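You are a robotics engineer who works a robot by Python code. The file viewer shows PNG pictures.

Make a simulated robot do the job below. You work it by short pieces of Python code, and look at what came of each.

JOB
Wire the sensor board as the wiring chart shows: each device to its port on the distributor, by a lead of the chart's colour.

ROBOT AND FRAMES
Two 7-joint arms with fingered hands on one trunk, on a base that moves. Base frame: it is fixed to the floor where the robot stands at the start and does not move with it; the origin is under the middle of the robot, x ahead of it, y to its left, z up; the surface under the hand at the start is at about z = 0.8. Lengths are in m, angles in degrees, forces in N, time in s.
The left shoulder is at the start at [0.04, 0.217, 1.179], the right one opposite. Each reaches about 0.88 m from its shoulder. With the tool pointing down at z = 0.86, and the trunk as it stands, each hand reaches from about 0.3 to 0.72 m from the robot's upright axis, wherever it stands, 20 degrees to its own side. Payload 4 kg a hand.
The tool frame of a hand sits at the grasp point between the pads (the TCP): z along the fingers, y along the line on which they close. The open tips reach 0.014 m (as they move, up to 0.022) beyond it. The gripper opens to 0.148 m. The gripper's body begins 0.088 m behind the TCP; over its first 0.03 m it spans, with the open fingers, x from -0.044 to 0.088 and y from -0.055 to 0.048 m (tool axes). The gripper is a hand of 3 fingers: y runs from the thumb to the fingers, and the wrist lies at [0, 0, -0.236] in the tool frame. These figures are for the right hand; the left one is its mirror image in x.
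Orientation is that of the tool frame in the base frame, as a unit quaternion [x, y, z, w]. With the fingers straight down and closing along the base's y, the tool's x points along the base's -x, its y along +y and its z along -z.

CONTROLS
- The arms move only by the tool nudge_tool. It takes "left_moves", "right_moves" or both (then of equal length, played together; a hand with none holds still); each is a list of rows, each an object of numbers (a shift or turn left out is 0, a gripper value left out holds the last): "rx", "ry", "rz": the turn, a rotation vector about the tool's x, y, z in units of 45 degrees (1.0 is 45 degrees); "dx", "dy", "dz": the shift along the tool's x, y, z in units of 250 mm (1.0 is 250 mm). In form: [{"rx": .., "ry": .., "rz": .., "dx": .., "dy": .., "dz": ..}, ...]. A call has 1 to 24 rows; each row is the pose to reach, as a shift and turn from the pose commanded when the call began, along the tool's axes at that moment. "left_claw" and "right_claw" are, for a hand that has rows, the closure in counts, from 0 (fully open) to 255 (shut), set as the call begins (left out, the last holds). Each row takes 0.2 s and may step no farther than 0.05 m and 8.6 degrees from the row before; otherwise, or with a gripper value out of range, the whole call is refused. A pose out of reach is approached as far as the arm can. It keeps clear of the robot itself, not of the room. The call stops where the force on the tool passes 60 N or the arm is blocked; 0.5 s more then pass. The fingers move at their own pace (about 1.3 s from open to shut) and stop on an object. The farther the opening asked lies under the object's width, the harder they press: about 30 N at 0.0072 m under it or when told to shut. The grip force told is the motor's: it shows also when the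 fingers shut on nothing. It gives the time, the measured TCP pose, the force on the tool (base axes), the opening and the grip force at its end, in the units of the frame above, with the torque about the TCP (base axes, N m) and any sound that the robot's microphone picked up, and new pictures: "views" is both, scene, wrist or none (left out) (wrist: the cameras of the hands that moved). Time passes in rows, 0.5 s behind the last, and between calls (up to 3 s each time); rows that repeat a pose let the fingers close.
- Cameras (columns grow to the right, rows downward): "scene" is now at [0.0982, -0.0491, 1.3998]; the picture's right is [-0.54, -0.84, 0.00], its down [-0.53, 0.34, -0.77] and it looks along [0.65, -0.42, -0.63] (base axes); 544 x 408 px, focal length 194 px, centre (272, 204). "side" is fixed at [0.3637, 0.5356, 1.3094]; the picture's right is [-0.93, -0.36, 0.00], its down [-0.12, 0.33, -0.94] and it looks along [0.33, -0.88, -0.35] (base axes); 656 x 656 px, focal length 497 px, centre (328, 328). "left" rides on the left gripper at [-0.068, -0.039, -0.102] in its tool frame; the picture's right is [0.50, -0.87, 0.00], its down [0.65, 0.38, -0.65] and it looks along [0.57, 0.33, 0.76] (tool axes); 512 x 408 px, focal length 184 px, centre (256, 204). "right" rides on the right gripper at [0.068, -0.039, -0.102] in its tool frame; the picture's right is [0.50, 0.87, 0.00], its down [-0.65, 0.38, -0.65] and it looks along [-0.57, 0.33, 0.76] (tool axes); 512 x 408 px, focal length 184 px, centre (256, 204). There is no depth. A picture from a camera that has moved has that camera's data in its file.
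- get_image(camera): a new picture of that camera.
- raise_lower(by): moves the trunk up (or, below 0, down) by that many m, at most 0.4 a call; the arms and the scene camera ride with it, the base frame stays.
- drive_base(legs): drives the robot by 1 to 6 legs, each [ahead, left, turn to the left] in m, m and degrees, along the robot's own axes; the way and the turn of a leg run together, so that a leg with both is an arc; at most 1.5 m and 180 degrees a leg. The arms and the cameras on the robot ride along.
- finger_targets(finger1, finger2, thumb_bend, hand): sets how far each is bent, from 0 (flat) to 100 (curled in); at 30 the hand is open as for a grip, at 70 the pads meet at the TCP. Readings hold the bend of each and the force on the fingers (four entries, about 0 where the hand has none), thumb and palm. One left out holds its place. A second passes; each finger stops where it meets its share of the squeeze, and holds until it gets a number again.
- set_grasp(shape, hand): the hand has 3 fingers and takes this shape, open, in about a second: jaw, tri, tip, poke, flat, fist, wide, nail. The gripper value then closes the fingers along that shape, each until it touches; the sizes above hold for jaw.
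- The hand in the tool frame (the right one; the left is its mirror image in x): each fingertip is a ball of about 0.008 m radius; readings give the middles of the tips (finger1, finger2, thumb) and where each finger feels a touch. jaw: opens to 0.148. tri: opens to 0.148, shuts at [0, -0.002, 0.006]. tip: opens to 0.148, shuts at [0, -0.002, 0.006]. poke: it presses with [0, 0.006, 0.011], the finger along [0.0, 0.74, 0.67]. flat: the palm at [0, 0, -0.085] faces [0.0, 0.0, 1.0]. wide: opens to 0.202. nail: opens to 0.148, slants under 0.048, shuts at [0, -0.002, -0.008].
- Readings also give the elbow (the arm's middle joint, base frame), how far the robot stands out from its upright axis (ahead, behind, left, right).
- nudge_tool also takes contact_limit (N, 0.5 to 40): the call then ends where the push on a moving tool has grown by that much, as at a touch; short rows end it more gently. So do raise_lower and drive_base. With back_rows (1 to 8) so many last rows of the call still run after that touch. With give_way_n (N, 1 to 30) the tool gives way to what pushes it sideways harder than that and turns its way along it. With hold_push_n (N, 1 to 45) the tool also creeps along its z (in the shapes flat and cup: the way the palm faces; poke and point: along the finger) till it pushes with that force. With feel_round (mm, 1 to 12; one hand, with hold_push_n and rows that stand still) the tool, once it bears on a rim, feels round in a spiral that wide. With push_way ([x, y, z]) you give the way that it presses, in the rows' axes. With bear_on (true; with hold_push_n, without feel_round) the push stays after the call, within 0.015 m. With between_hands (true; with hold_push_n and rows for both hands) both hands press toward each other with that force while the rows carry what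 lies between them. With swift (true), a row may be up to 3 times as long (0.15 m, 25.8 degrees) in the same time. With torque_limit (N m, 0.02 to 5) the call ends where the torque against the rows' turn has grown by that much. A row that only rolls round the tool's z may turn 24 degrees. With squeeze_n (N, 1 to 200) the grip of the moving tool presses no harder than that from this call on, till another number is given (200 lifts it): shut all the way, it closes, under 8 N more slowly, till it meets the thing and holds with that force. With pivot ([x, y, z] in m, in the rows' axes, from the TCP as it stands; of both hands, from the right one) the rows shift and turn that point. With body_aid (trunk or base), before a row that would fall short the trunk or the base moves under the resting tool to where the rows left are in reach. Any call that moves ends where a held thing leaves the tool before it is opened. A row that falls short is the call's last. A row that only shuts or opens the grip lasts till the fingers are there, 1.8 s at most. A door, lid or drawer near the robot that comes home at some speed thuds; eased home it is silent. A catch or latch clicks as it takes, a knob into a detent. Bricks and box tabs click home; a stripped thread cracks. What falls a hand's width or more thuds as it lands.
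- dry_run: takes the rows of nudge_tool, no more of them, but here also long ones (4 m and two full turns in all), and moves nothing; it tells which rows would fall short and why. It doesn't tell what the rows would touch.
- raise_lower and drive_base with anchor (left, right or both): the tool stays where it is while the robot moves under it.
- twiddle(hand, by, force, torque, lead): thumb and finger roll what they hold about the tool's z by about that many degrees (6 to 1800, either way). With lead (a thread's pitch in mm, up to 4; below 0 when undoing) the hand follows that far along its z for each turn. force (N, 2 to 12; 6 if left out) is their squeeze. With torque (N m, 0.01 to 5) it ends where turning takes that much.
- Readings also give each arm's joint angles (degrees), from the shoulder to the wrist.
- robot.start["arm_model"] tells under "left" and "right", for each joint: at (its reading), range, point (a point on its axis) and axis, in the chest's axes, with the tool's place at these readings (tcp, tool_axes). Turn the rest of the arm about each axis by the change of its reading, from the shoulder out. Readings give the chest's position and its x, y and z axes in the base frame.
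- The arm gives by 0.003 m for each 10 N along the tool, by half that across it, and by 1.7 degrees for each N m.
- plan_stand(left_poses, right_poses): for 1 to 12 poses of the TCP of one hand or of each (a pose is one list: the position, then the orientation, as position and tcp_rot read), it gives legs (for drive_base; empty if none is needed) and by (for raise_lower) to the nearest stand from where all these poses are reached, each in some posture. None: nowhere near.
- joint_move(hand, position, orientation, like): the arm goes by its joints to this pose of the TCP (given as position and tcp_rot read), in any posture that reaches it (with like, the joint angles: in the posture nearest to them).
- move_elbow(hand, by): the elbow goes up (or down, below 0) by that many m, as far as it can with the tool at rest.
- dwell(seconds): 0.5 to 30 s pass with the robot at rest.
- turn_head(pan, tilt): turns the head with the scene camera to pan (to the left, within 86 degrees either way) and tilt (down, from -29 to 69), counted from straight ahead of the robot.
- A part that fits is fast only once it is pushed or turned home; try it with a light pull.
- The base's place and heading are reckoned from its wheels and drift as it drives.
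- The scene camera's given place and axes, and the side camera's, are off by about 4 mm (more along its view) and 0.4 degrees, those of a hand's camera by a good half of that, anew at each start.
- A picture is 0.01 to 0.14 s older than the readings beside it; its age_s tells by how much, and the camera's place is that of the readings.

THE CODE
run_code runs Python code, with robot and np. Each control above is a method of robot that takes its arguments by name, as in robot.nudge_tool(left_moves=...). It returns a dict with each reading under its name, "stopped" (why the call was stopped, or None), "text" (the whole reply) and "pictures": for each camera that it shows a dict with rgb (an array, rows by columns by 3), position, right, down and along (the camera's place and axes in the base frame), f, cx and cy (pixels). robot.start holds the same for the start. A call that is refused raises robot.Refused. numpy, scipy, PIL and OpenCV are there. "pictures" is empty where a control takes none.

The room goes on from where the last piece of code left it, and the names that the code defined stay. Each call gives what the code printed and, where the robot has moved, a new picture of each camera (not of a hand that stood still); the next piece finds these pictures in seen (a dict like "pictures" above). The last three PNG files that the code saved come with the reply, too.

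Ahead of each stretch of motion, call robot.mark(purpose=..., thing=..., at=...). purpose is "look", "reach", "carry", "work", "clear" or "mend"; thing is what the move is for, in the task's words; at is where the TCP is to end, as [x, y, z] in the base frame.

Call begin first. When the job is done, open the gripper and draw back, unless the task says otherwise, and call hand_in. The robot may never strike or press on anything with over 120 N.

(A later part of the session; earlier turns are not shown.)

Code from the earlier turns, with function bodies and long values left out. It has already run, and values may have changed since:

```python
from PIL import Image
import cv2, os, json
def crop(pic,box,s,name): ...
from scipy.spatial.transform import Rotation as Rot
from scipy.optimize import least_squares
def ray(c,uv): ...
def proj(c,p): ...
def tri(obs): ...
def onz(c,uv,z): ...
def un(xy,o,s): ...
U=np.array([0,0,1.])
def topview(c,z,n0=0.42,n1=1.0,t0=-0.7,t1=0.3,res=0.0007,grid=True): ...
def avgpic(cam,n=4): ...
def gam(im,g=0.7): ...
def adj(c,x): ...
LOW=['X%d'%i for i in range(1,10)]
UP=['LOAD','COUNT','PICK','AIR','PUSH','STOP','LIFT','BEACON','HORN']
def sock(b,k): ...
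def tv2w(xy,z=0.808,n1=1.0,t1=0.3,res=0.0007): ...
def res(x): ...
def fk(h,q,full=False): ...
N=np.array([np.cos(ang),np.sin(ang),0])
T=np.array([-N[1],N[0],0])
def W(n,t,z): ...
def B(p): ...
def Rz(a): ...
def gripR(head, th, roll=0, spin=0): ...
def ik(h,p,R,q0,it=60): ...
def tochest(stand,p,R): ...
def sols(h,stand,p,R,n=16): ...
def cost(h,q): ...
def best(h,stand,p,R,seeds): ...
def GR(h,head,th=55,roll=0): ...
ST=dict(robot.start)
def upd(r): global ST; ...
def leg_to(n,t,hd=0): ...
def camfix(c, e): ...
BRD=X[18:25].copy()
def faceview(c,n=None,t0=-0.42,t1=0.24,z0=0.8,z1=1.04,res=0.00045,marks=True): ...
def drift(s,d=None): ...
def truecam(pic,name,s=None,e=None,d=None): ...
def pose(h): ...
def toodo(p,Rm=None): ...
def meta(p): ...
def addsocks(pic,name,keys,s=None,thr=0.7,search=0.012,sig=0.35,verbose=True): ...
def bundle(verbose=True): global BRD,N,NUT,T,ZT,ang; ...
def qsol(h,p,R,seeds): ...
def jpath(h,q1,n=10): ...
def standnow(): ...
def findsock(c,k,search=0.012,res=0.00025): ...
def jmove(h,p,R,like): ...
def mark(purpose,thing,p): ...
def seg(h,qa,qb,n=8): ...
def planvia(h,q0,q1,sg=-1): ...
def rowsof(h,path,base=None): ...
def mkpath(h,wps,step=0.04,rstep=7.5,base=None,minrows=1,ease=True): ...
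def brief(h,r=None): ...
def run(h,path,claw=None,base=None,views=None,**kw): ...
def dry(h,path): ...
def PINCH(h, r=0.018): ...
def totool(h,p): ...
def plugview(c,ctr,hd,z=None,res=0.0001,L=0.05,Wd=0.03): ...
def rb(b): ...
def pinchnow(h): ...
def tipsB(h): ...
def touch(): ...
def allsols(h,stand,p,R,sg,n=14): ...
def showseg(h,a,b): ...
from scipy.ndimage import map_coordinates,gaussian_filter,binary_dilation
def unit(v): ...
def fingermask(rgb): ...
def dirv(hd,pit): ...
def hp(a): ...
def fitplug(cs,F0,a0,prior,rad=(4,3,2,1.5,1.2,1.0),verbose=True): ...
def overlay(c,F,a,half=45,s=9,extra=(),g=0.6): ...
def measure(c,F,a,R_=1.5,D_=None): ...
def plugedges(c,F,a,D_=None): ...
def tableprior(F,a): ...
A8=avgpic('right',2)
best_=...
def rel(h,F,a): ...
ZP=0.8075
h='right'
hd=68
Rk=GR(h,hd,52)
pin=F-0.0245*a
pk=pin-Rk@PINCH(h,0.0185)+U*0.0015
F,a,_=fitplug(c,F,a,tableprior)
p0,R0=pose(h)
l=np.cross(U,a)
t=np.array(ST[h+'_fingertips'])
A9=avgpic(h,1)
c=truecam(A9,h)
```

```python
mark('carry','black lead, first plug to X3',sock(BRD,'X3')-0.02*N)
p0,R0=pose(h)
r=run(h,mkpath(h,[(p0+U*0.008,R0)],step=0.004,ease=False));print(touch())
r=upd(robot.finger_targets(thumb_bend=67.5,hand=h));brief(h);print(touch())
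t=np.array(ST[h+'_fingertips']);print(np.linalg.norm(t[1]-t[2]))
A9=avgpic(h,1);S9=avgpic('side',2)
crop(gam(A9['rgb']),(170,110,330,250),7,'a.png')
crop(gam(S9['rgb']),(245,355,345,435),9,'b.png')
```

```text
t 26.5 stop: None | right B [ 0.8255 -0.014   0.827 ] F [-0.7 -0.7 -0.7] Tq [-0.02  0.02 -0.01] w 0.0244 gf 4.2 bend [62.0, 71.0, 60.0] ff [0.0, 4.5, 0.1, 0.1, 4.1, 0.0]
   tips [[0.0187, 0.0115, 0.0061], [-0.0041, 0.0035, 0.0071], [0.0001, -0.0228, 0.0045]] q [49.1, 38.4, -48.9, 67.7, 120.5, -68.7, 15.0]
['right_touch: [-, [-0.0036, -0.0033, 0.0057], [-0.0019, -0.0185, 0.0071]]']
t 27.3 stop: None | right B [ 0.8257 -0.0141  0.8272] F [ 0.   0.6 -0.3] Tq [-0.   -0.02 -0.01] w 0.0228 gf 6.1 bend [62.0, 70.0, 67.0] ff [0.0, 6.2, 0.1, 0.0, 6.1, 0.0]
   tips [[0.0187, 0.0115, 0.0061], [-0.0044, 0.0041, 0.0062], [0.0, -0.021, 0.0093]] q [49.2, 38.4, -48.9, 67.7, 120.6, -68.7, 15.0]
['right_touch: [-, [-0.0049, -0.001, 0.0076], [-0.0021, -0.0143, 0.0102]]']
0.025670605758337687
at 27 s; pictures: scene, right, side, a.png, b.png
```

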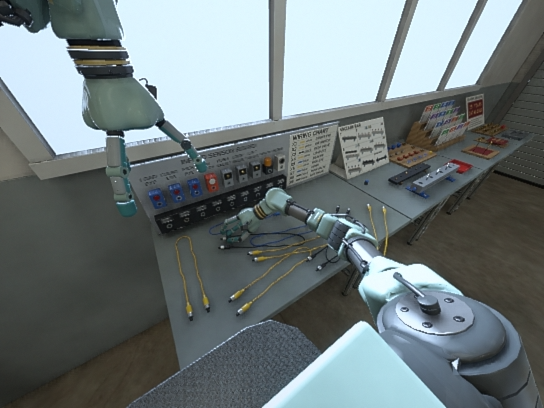

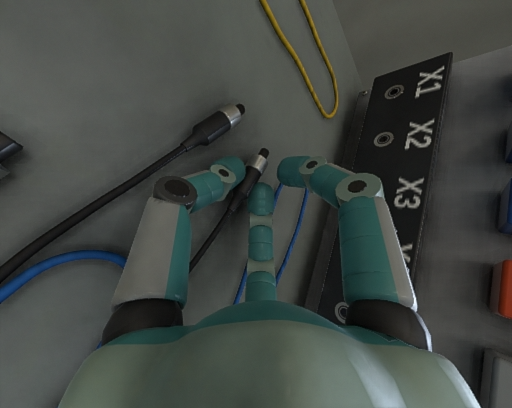

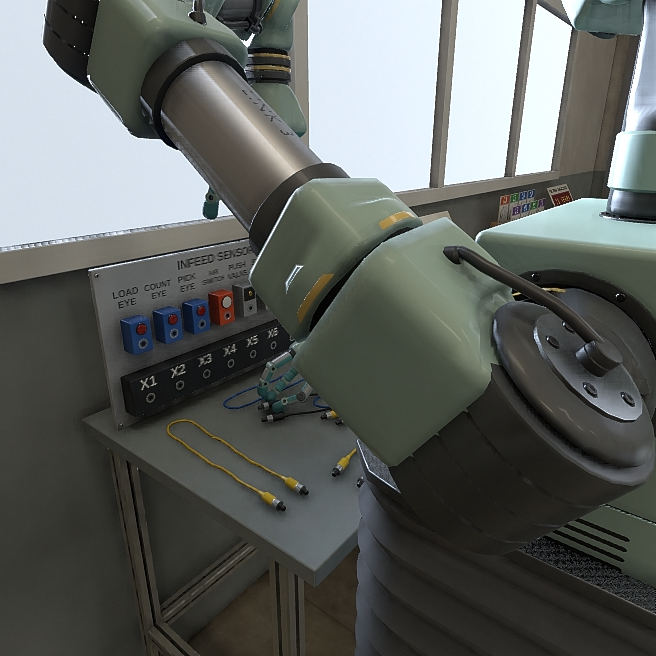

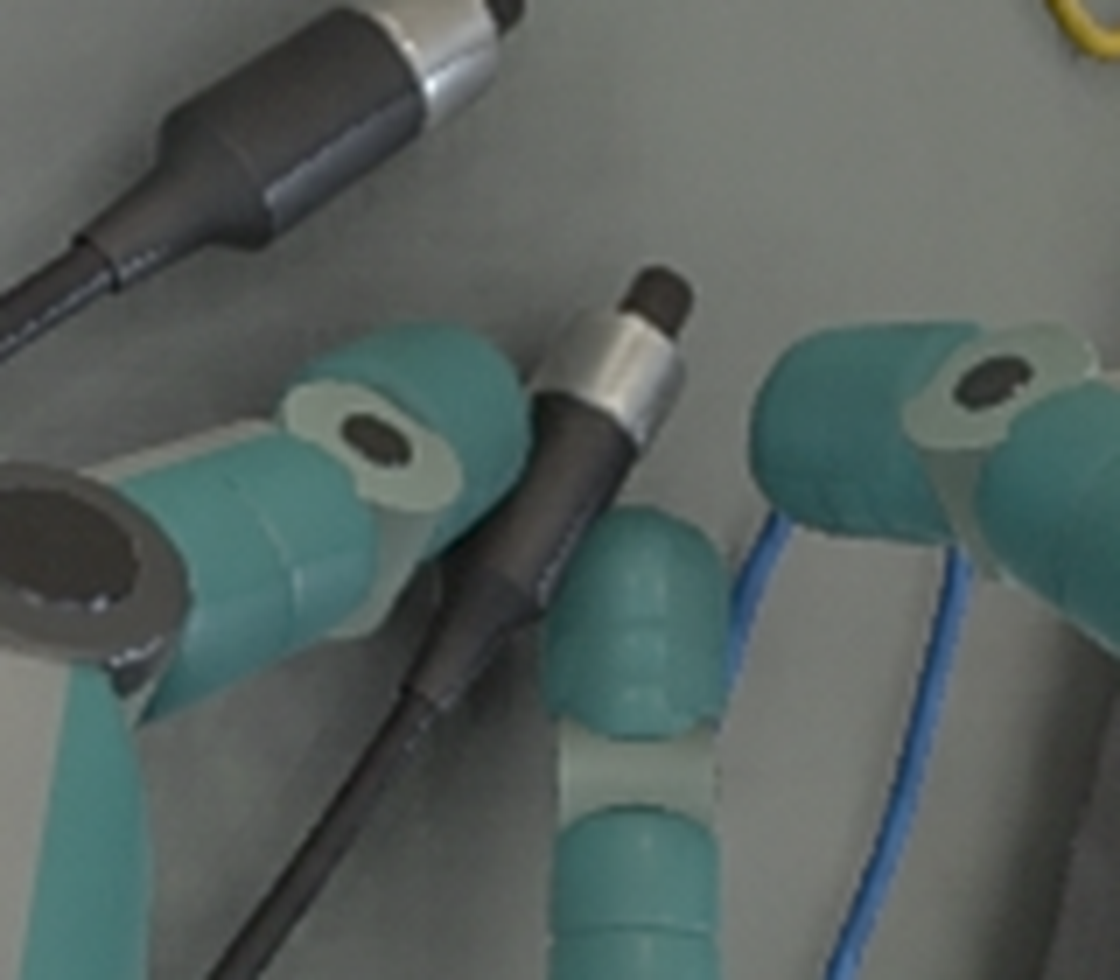

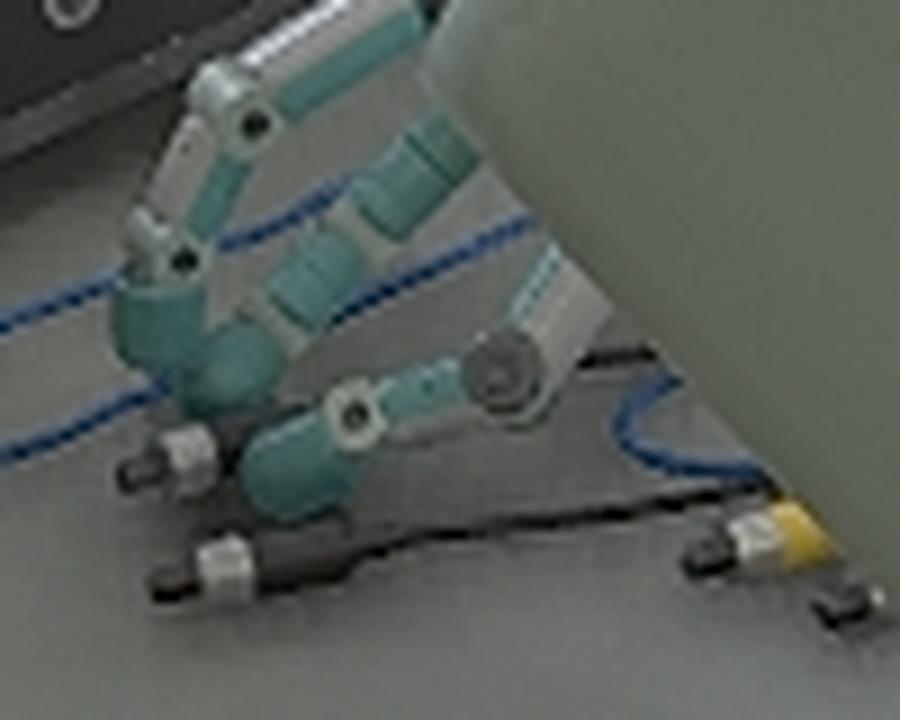

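```python
def fitplug(cs,F0,a0,prior,rad=(4,3,2,1.5,1.2,1.0),verbose=True):
    if isinstance(cs,dict):cs=[cs]
    x=np.r_[F0,hp(a0),0.92];IM=[(cv2.GaussianBlur(c['rgb'].astype('f4')**0.7*5.3,(0,0),0.5),fingermask(c['rgb'])) for c in cs]
    def scl(pts,k):
        q=pts.copy();m=pts[:,0]<-0.012;q[m,2]*=k;return q
    for R0_ in rad:
        data=[]
        for c,(im,fm) in zip(cs,IM):
            F=x[:3];a=dirv(*x[3:5]);pts,tan,M=plugedges(c,F,a);P3=F+scl(pts,x[5])@M
            R_=R0_ if np.linalg.norm(F-c['position'])/c['f']<0.0013 else min(R0_,1.5)
            uv=proj(c,P3);t2=proj(c,P3+1e-4*tan@M/np.linalg.norm(tan,axis=1)[:,None])-uv;t2/=np.linalg.norm(t2,axis=1)[:,None];nr=np.c_[-t2[:,1],t2[:,0]]
            o=np.arange(-R_-0.6,R_+0.61,0.1);S=uv[:,None]+o[None,:,None]*nr[:,None]-0.5
            val=np.stack([map_coordinates(im[...,k],[S[...,1],S[...,0]],order=1,mode='nearest') for k in range(3)],-1)
            g=np.linalg.norm(val[:,12:]-val[:,:-12],axis=2);oo=o[6:-6]
            j=(g*np.exp(-0.5*(oo/(1.5*R_))**2)).argmax(1);gm=g[np.arange(len(j)),j];fnd=uv+oo[j][:,None]*nr
            occ=np.zeros(len(j),bool)
            for dd in(-1.5,0,1.5):
                for Q in(fnd+dd*nr,uv+dd*nr):occ|=map_coordinates(fm.astype('f4'),[Q[:,1]-0.5,Q[:,0]-0.5],order=0,mode='constant',cval=1)>0.5
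            w=np.clip((gm-8)/30,0,1)*(~occ)*((j>0)&(j<len(oo)-1))
            data.append((c,pts,M,nr,fnd,w))
        def f(y):
            a=dirv(*y[3:5]);r=[]
            for c,pts,M,nr,fnd,w in data:
                vp=unit(M[1]-(M[1]@a)*a);M2=np.array([a,vp,np.cross(a,vp)])
                r.append(((proj(c,y[:3]+scl(pts,y[5])@M2)-fnd)*nr).sum(1)*w/0.5)
            return np.r_[np.concatenate(r),prior(y[:3],a),(y[5]-0.92)/0.08]
        n=sum(len(d[5]) for d in data)
        def rho(z):
            s=max(1,R0_)**2*1.0;o=np.array([z,np.ones_like(z),np.zeros_like(z)]);t=1+z[:n]/s
            o[0,:n]=s*np.log(t);o[1,:n]=1/t;o[2,:n]=-1/(s*t*t);return o
        r=least_squares(f,x,x_scale=[1e-3]*3+[1,1,0.05],loss=rho,max_nfev=12);x=r.x
    w=np.concatenate([d[5] for d in data]);e=r.fun[:n]/np.maximum(w,1e-6)*0.5;score=(w*(np.abs(e)<0.6)).sum()-0.5*(r.fun[n:]**2).sum()
    sdv=np.sqrt(np.diag(np.linalg.pinv(r.jac.T@r.jac)))
    if verbose:print('fit F',B(x[:3]),'hd %.1f pit %.1f k %.2f'%tuple(x[3:]),'score %.1f/%d'%(score,n),'sd',(sdv[:3]*1e3).round(1),sdv[3:5].round(1),'prior',r.fun[n:].round(1))
    return x[:3],dirv(*x[3:5]),score
PAIR={'right':(1,2),'left':(1,2)}
def pinchw(h):
    p,R=pose(h);t=np.array(ST[h+'_fingertips']);i,j=PAIR[h];return p+R@((t[i]+t[j])/2+[0,0,0.001]),unit(R@(t[j]-t[i]))
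def handprior(h,sig=0.0008):
    c,ax=pinchw(h)
    def pr(F,a):
        d=c-F;l=unit(ax-(ax@a)*a);u=np.cross(a,l)
        return np.array([d@l/(sig*0.6),d@u/(sig*1.3),(d@a+0.024)/0.006,(ax@a)/0.3])
    return pr
def fithand(h,cs,a0,spread=8,dp=(0.021,0.026)):
    c,ax=pinchw(h);pr=handprior(h);h0,p0=hp(a0);out=[]
    for dh,dp_ in((0,0),(spread,0),(-spread,0),(0,spread),(0,-spread)):
        for L in dp:
            a=dirv(h0+dh,p0+dp_);out.append(fitplug(cs,c+L*a,a,pr,rad=(4,3,2,1.2),verbose=False))
    b=max(out,key=lambda t:t[2]);return fitplug(cs,b[0],b[1],pr,rad=(1.5,1.2,1.0))[:2]
c=truecam(A9,h);cs=truecam(S9,'side')
F,a=fithand(h,c,dirv(76,0));print(rel(h,F,a))
Image.fromarray(np.hstack([overlay(c,F,a,48,7),overlay(cs,F,a,24,14)])).save('a.png')
```

```text
fit F [0.8264 0.0129 0.8172] hd 76.9 pit 1.0 k 0.92 score 31.7/57 sd [0.6 0.2 0.7] [0.6 0.9] prior [0.3 0.2 0.3 0.1 0.1]
[[ -8.1  -8.8  23.7]
 [-23.5 -11.7   5.2]
 [-22.9  12.3  -3.7]]
at 27 s; pictures: a.png
```

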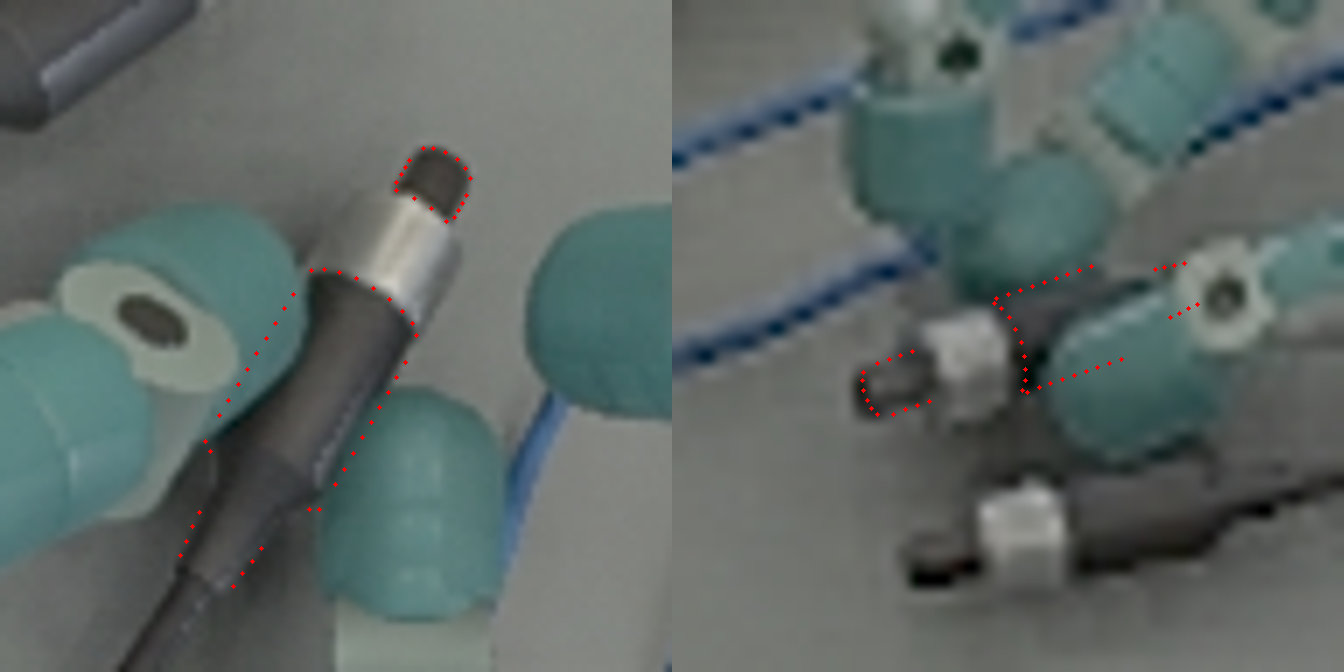

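```python
def align(a,b):
    # rotation taking a to b: about the vertical first, then in pitch
    ha,pa=hp(a);hb,pb=hp(b);R1=Rz(hb-ha);a1=R1@a;v=np.cross(a1,b)
    return Rot.from_rotvec(v/max(np.linalg.norm(v),1e-9)*np.arcsin(min(1,np.linalg.norm(v)))).as_matrix()@R1
def posefor(h,F,a,Ft,at,roll=0):
    p,R=pose(h);Q=Rot.from_rotvec(at*np.radians(roll)).as_matrix()@align(a,at);return Ft+Q@(p-F),Q@R
r=upd(robot.finger_targets(finger1=66.5,hand=h));brief(h)
p0,R0=pose(h);Fh,ah=R0.T@(F-p0),R0.T@a
S=sock(BRD,'X3');tgt=posefor(h,F,a,S-0.03*N,N)
mid=posefor(h,F,a,W(0.865,0.03,0.858),dirv(45,0))
path=mkpath(h,[mid,tgt],step=0.02,rstep=7);print(len(path));dry(h,path)
r=run(h,path);print(touch())
def inhand(h):
    p,R=pose(h);return p+R@Fh,R@ah
A10=avgpic(h,2);S10=avgpic('side',2)
addsocks(A10,h,LOW+UP,search=0.004,thr=0.78,sig=0.3)
c=truecam(A10,h);cs=truecam(S10,'side')
F,a=fithand(h,c,inhand(h)[1]);print(rel(h,F,a),B(F-S))
Image.fromarray(np.hstack([overlay(c,F,a,48,7,[S]),overlay(cs,F,a,24,14,[S])])).save('a.png')
```

```text
t 28.2 stop: None | right B [ 0.8256 -0.0142  0.8272] F [ 0.9  0.3 -0.5] Tq [-0.02  0.   -0.01] w 0.0166 gf 6.4 bend [66.0, 70.0, 67.0] ff [0.0, 6.1, 0.0, 0.0, 6.2, 0.1]
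   tips [[0.0142, 0.0087, 0.0064], [-0.0048, 0.0036, 0.0078], [0.0, -0.021, 0.0093]] q [49.2, 38.4, -48.9, 67.7, 120.6, -68.7, 15.0]
12
every row is in reach
right fingertips at the last pose, as now bent (base frame): [[0.891, -0.238, 0.88], [0.879, -0.239, 0.865], [0.886, -0.216, 0.857]]
t 31.2 stop: None | right B [0.9022 0.0407 0.8717] F [ 0.3 -0.1 -0.5] Tq [ 0.03 -0.01  0.  ] w 0.0164 gf 5.6 bend [66.0, 70.0, 67.0] ff [0.0, 5.9, 0.0, 0.0, 5.8, 0.1]
   tips [[0.0142, 0.0087, 0.0064], [-0.0048, 0.0036, 0.0078], [0.0002, -0.0202, 0.0083]] q [47.5, 15.5, -47.4, 86.7, 31.0, -93.2, 140.8]
['right_touch: [-, [-0.0056, -0.0013, 0.0077], [-0.0017, -0.0146, 0.0104]]']
right X3(0.79 0.0 0.8) AIR(0.85 -0.2 0.5) PUSH(0.96 -0.2 0.5) STOP(0.96 -0.2 0.5) LIFT(0.91 0.2 0.8) HORN(0.83 1.0 0.2)
fit F [0.9262 0.0453 0.8631] hd -0.1 pit 1.1 k 0.90 score 26.3/57 sd [0.3 0.5 0.8] [1.1 1.6] prior [ 2.4 -1.3  0.7 -0.1 -0.3]
[[ -8.4  -7.4  17.7]
 [-20.2 -10.9   2.3]
 [-21.1  12.6  -4.1]] [-0.0326  0.0029  0.0023]
at 31 s; pictures: scene, right, side, a.png
```

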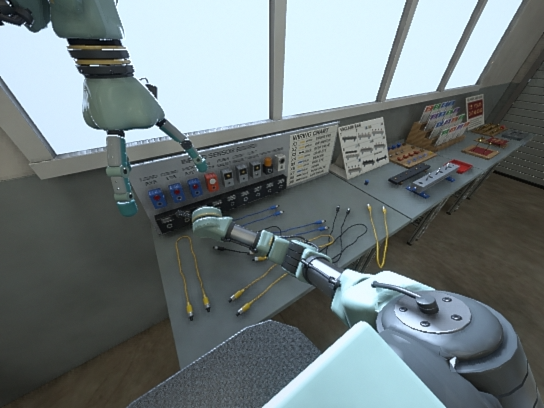

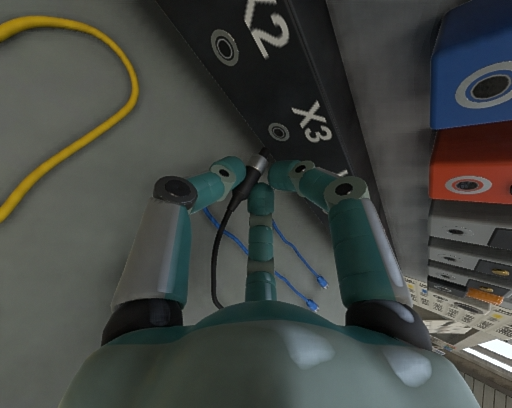

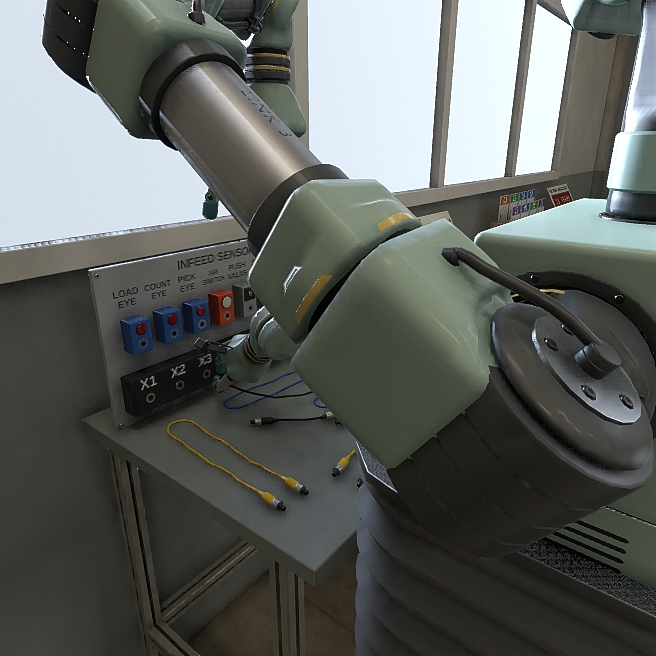

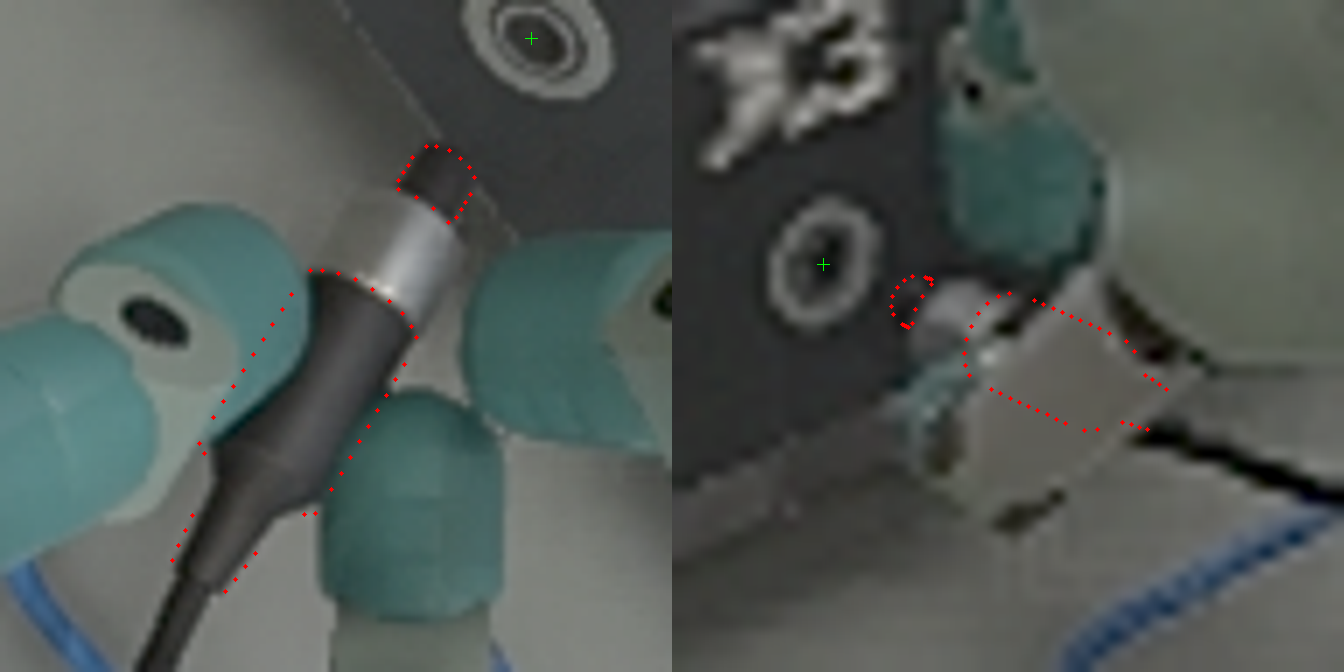

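```python
F,a=inhand(h);print(B(F-S),hp(a))
mark('work','black plug into X3',pose(h)[0]+0.03*N)
t1=posefor(h,F,a,S-0.013*N,N);t2=posefor(h,F,a,S+0.003*N,N)
path=mkpath(h,[t1],step=0.005,ease=False)+mkpath(h,[t2],step=0.002,base=t1,ease=False)
r=run(h,path,contact_limit=6);print(touch())
F,a=inhand(h);print(B(F-S),hp(a))
A11=avgpic(h,1);S11=avgpic('side',2)
c=truecam(A11,h);cs=truecam(S11,'side')
Image.fromarray(np.hstack([overlay(c,F,a,48,7,[S]),overlay(cs,F,a,24,14,[S])])).save('a.png')
print(r['text'][-400:])
```

```text
[-0.0302  0.0036  0.0005] (np.float64(-0.04824974078125294), np.float64(0.09003386245057642))
t 33.8 stop: stopped in row 10 (right hand): the force on the tool changed by as much as was asked; the commanded pose now lies on the row's line, as far along as the tool got | right B [0.9253 0.036  0.8714] F [-3.1  0.2  1.5] Tq [-0.01  0.03  0.01] w 0.0164 gf 6.8 bend [66.0, 70.0, 67.0] ff [0.0, 6.8, 0.0, 0.0, 6.3, 0.1]
   tips [[0.0142, 0.0087, 0.0064], [-0.0068, 0.0037, 0.0073], [0.0002, -0.0202, 0.0083]] q [49.9, 14.5, -47.6, 80.3, 30.2, -88.1, 137.8]
['right_touch: [-, [-0.005, -0.0011, 0.0088], [-0.002, -0.0152, 0.01]]']
[-0.0072 -0.001   0.0002] (np.float64(0.055101216146443324), np.float64(0.0803975089258993))
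y, heading: [0.2456, 0.1104, -17.2]
stands out: [0.752, 0.276, 0.282, 0.366]
chest position: [0.2539, 0.1091, 1.1778]
chest axes: [[0.9547, -0.2974, -0.0046], [0.2974, 0.9547, 0.0007], [0.0042, -0.002, 1.0]]
head pan, tilt: [-32.5, 39.0]
stopped in row 10 (right hand): the force on the tool changed by as much as was asked; the commanded pose now lies on the row's line, as far along as the tool got
at 34 s; pictures: scene, right, side, a.png
```

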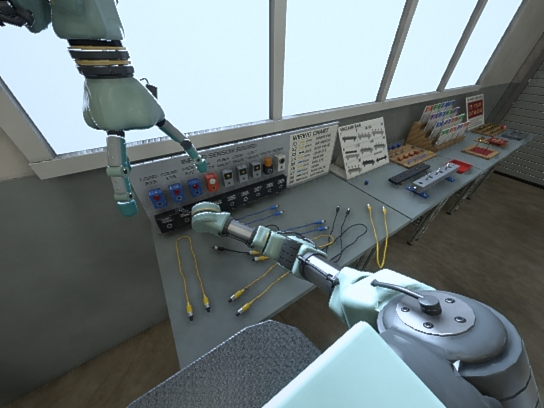

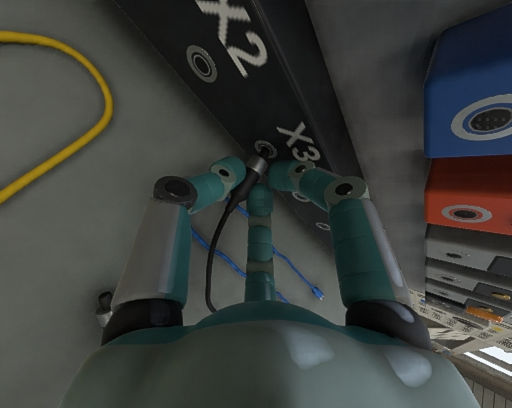

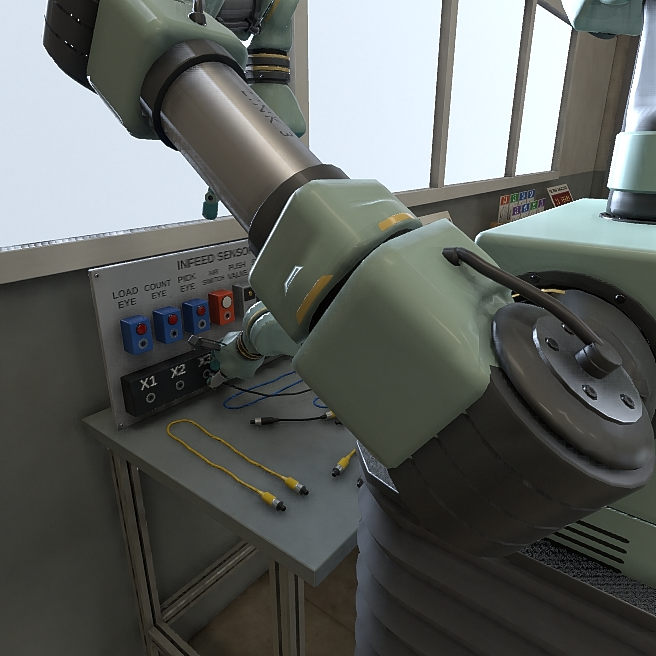

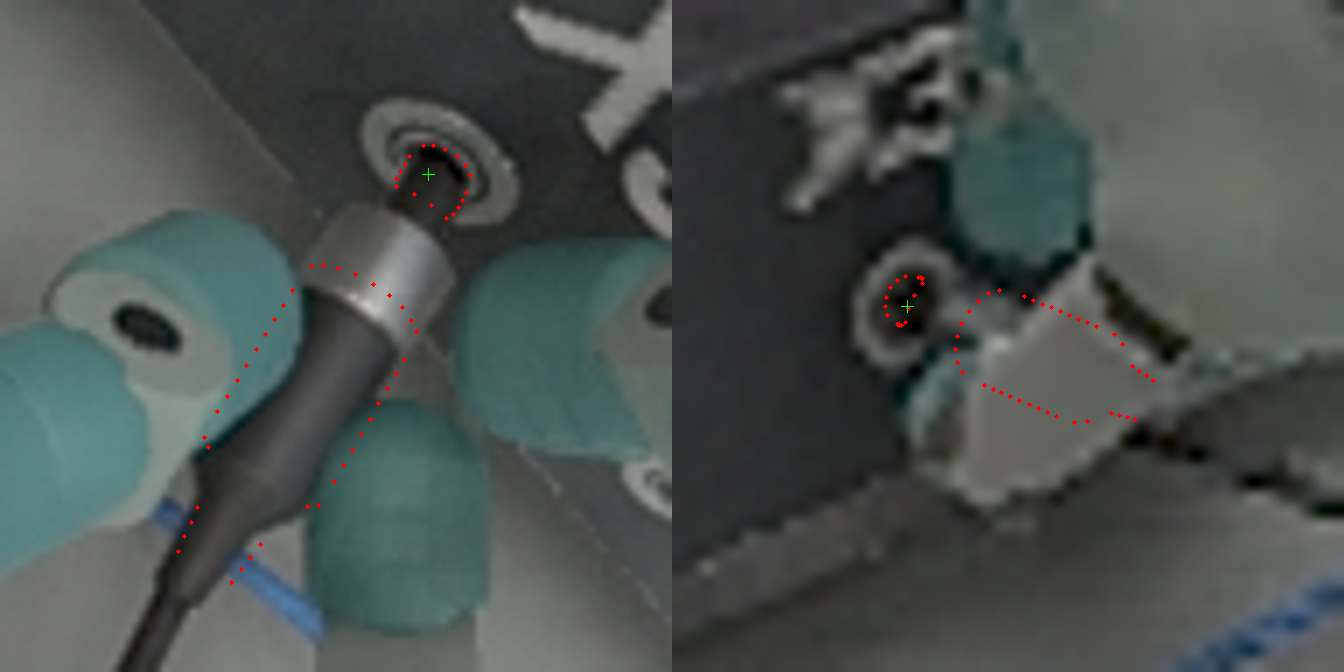

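```python
p0,R0=pose(h)
path=mkpath(h,[(p0+U*0.001+T*0.0005+N*0.001,R0)],step=0.002,ease=False);path+=mkpath(h,[(p0+U*0.001+T*0.0005+N*0.012,R0)],step=0.002,ease=False,base=path[-1])
r=run(h,path,contact_limit=6);print(touch())
F,a=inhand(h);print(B(F-S),hp(a))
A11=avgpic(h,1);S11=avgpic('side',2)
c=truecam(A11,h);cs=truecam(S11,'side')
Image.fromarray(np.hstack([overlay(c,F,a,48,7,[S]),overlay(cs,F,a,24,14,[S])])).save('a.png')
print(r['text'][-300:])
```

```text
t 35.1 stop: stopped in row 4 (right hand): the force on the tool changed by as much as was asked; the commanded pose now lies on the row's line, as far along as the tool got | right B [0.9263 0.0365 0.8717] F [-2.6 -0.1  0.6] Tq [-0.01  0.05  0.  ] w 0.0164 gf 5.7 bend [66.0, 70.0, 67.0] ff [0.1, 6.6, 0.1, 0.1, 6.1, 0.1]
   tips [[0.0142, 0.0087, 0.0064], [-0.0065, 0.0028, 0.0069], [0.0002, -0.0202, 0.0083]] q [50.1, 14.2, -47.3, 80.0, 30.2, -88.1, 137.5]
['right_touch: [-, [-0.006, -0.002, 0.0079], [-0.0014, -0.0149, 0.0094]]']
[-0.0062 -0.0006  0.0005] (np.float64(0.055101216146443324), np.float64(0.0803975089258993))
4, 0.109, 1.1778]
chest axes: [[0.9547, -0.2974, -0.0047], [0.2974, 0.9548, 0.0007], [0.0043, -0.0021, 1.0]]
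head pan, tilt: [-32.5, 39.0]
stopped in row 4 (right hand): the force on the tool changed by as much as was asked; the commanded pose now lies on the row's line, as far along as the tool got
at 35 s; pictures: scene, side, a.png
```

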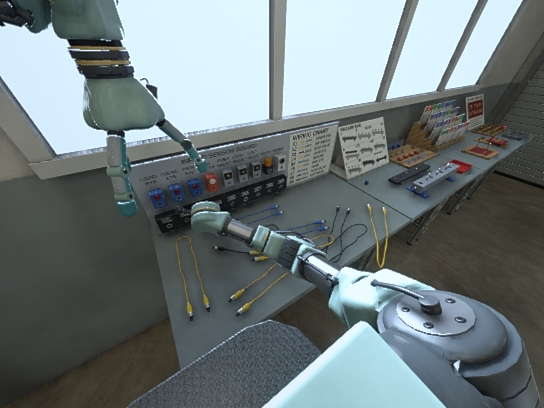

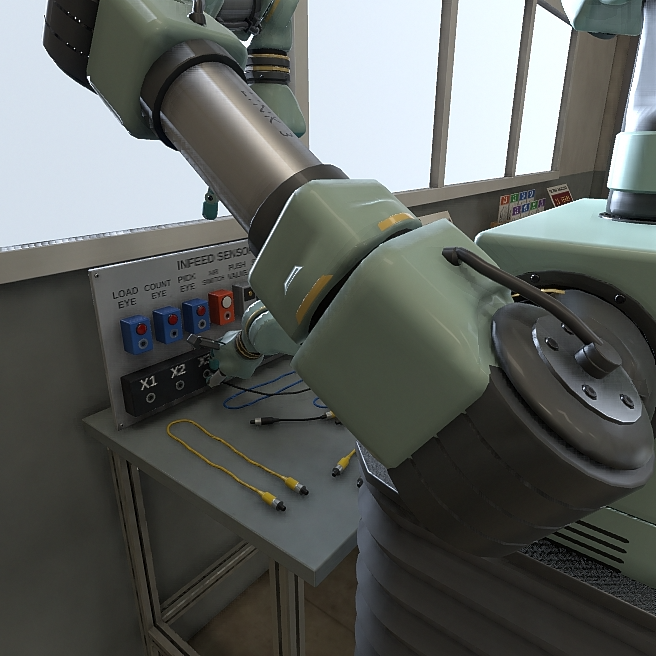

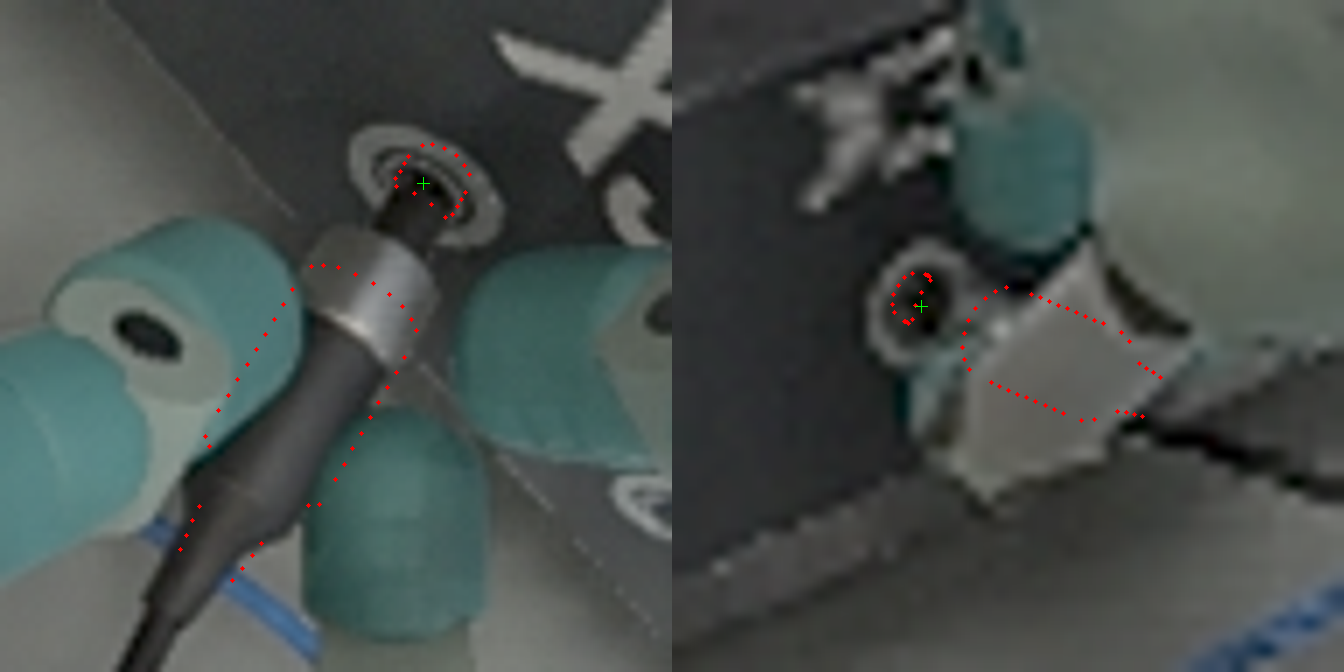

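```python
def sockview(c,k,hw=0.014,res=0.00005,dn=0):
    p=sock(BRD,k)+dn*N;a_=np.arange(-hw,hw,res);G=p-a_[None,:,None]*T-a_[:,None,None]*U
    uv=proj(c,G)-0.5
    im=gam(cv2.remap(np.ascontiguousarray(c['rgb']),uv[...,0].astype('f4'),uv[...,1].astype('f4'),cv2.INTER_CUBIC),0.5)
    m=len(a_)//2;cv2.drawMarker(im,(m,m),(0,255,0),cv2.MARKER_CROSS,10,1)
    for s in range(-12,13,2):cv2.line(im,(m+int(s*1e-3/res),0),(m+int(s*1e-3/res),8),(255,0,0),1)
    return im
c10=truecam(A10,h);A11=avgpic(h,4);c=truecam(A11,h)
Image.fromarray(np.vstack([np.hstack([sockview(c,'PICK'),sockview(c,'X2'),sockview(c,'X3')]),np.hstack([sockview(c10,'PICK'),sockview(c10,'X2'),sockview(c10,'X3')])])).save('a.png')
crop(gam(A11['rgb'],0.5),(225,120,305,200),12,'b.png')
print(B(c['position']-S))
```

```text
[-0.0795  0.0712  0.1056]
at 35 s; pictures: a.png, b.png
```

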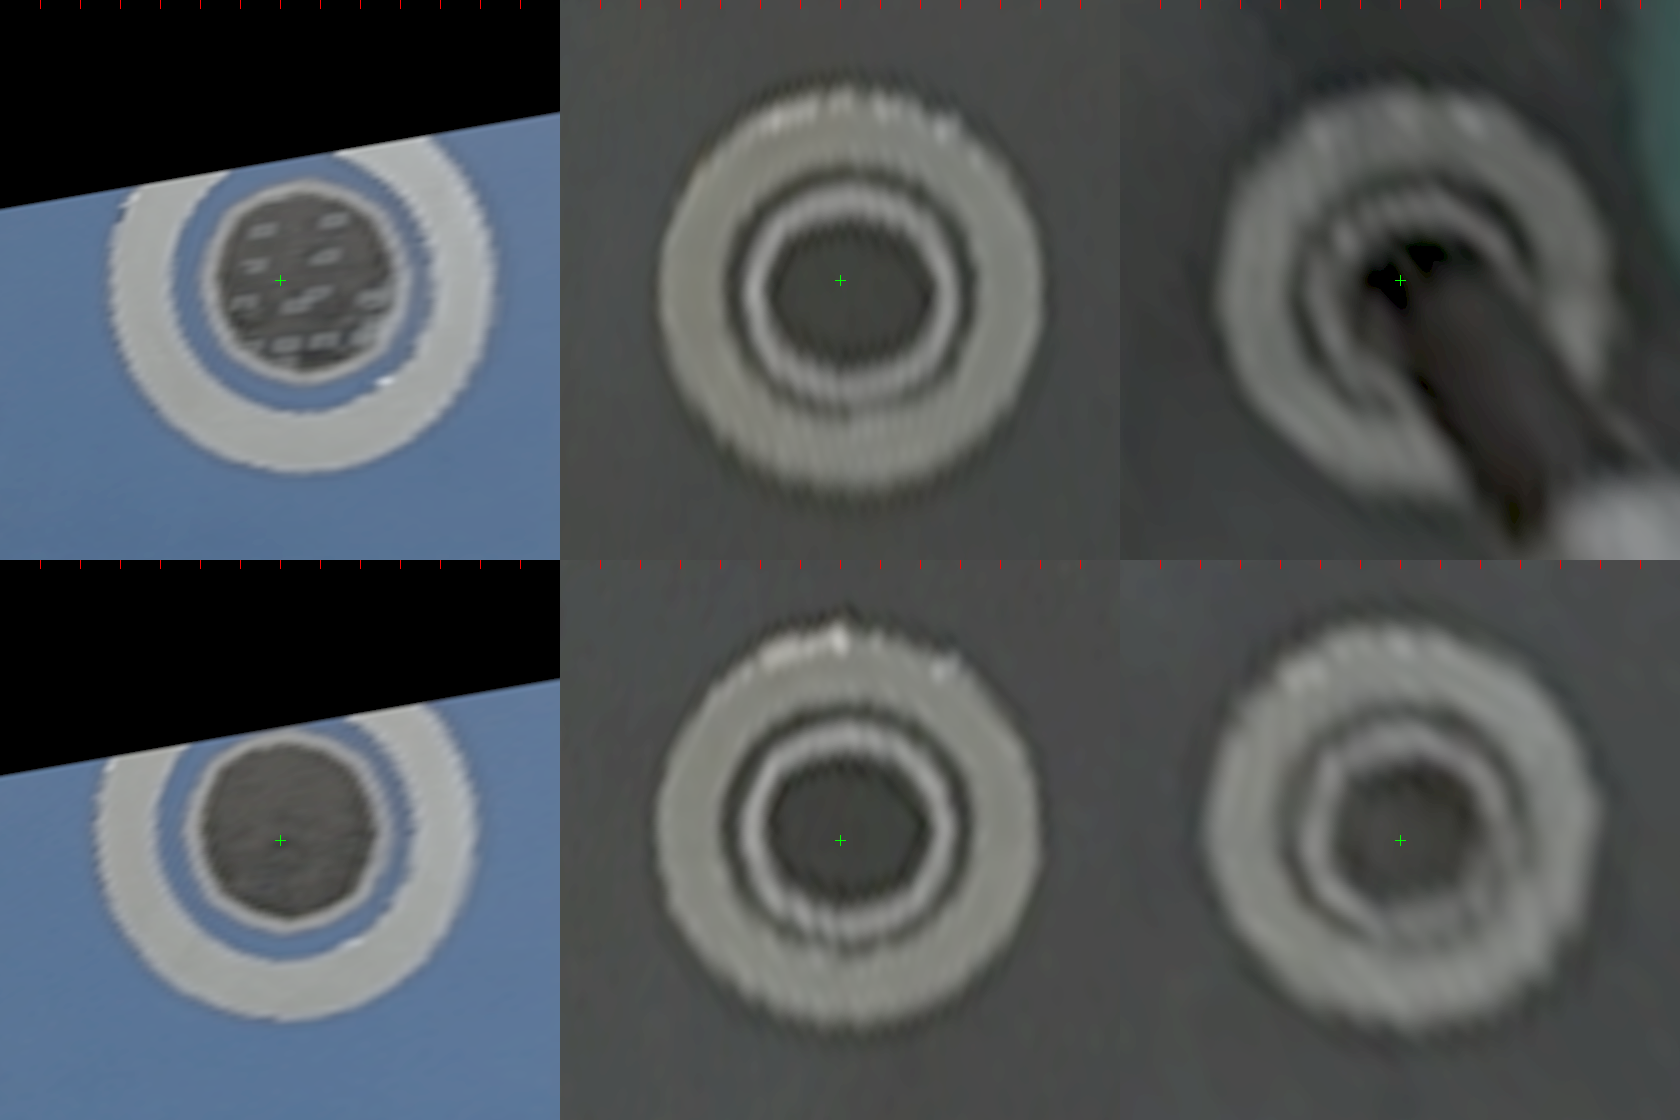

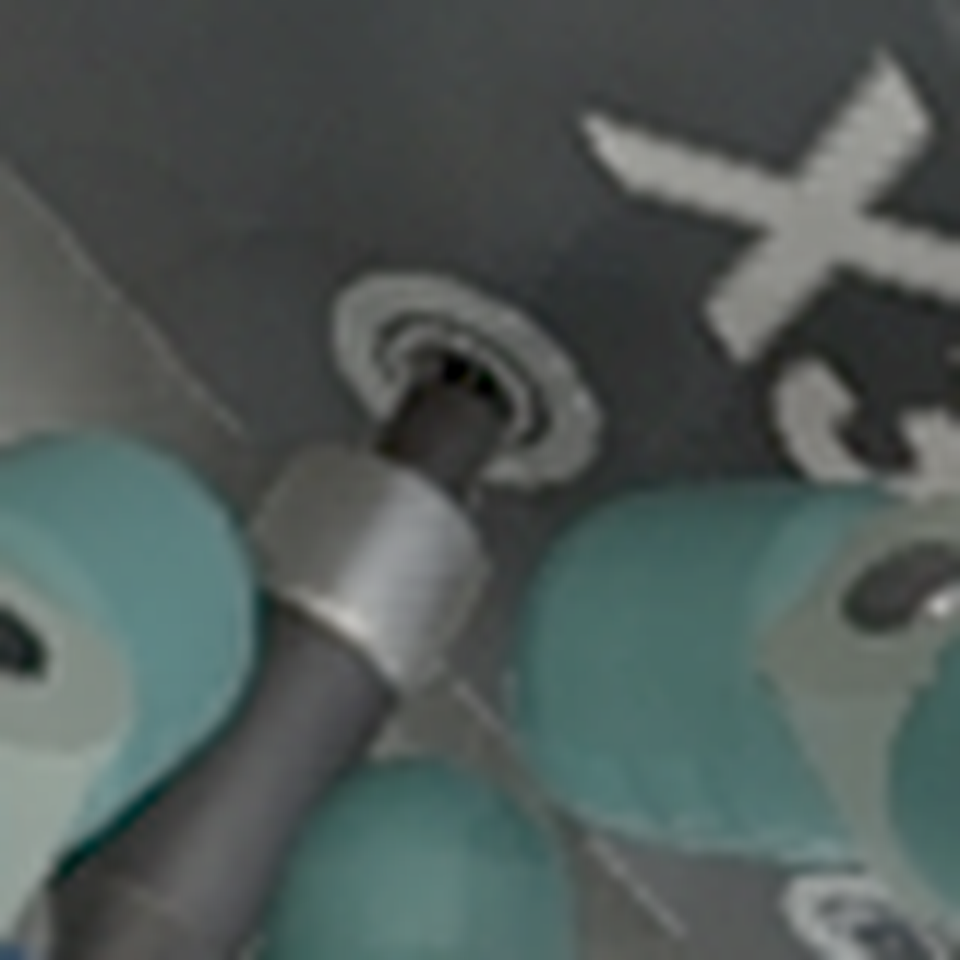

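```python
def relpath(h,steps,step=0.002):
    p0,R0=pose(h);path=[];b=(p0,R0);acc=np.zeros(3)
    for s in steps:
        acc=acc+W(*s);seg_=mkpath(h,[(p0+acc,R0)],step=step,base=b,ease=False);path+=seg_;b=seg_[-1]
    return path
r=run(h,relpath(h,[(-0.0025,0,0),(0,0.0011,0.0009)],step=0.003))
A12=avgpic(h,2);c12=truecam(A12,h)
r=run(h,relpath(h,[(0.012,0,0)],step=0.0015),contact_limit=4);print(touch())
F,a=inhand(h);print(B(F-S),hp(a))
A11=avgpic(h,2);c=truecam(A11,h)
Image.fromarray(np.hstack([sockview(c12,'X3'),sockview(c,'X3')])).save('a.png')
Image.fromarray(np.hstack([np.array(Image.fromarray(gam(q['rgb'],0.5)).crop((215,120,305,220)).resize((720,800),Image.BICUBIC)) for q in(A12,A11)])).save('b.png')
```

```text
t 35.9 stop: None | right B [0.9246 0.0378 0.8734] F [-0.   1.  -0.2] Tq [-0.03  0.    0.01] w 0.0161 gf 5.9 bend [66.0, 70.0, 67.0] ff [0.0, 5.8, 0.0, 0.1, 5.8, 0.1]
   tips [[0.0142, 0.0087, 0.0064], [-0.0065, 0.0036, 0.0074], [0.0002, -0.0202, 0.0083]] q [49.8, 14.3, -47.1, 80.7, 30.1, -88.6, 137.7]
t 37.4 stop: stopped in row 5 (right hand): the force on the tool changed by as much as was asked; the commanded pose now lies on the row's line, as far along as the tool got | right B [0.9265 0.0371 0.8746] F [-2.2 -0.5 -0.3] Tq [-0.02 -0.01  0.02] w 0.0161 gf 5.9 bend [66.0, 70.0, 67.0] ff [0.1, 6.2, 0.0, 0.0, 5.8, 0.0]
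   tips [[0.0142, 0.0087, 0.0064], [-0.0065, 0.0036, 0.0074], [0.0002, -0.0202, 0.0083]] q [50.1, 14.1, -47.0, 79.9, 30.1, -88.2, 137.3]
['right_touch: [-, [-0.006, -0.0025, 0.008], [-0.0024, -0.0146, 0.0102]]']
[-0.006   0.0001  0.0034] (np.float64(0.1420927781466528), np.float64(0.012226521543951069))
at 38 s; pictures: scene, side, a.png, b.png
```

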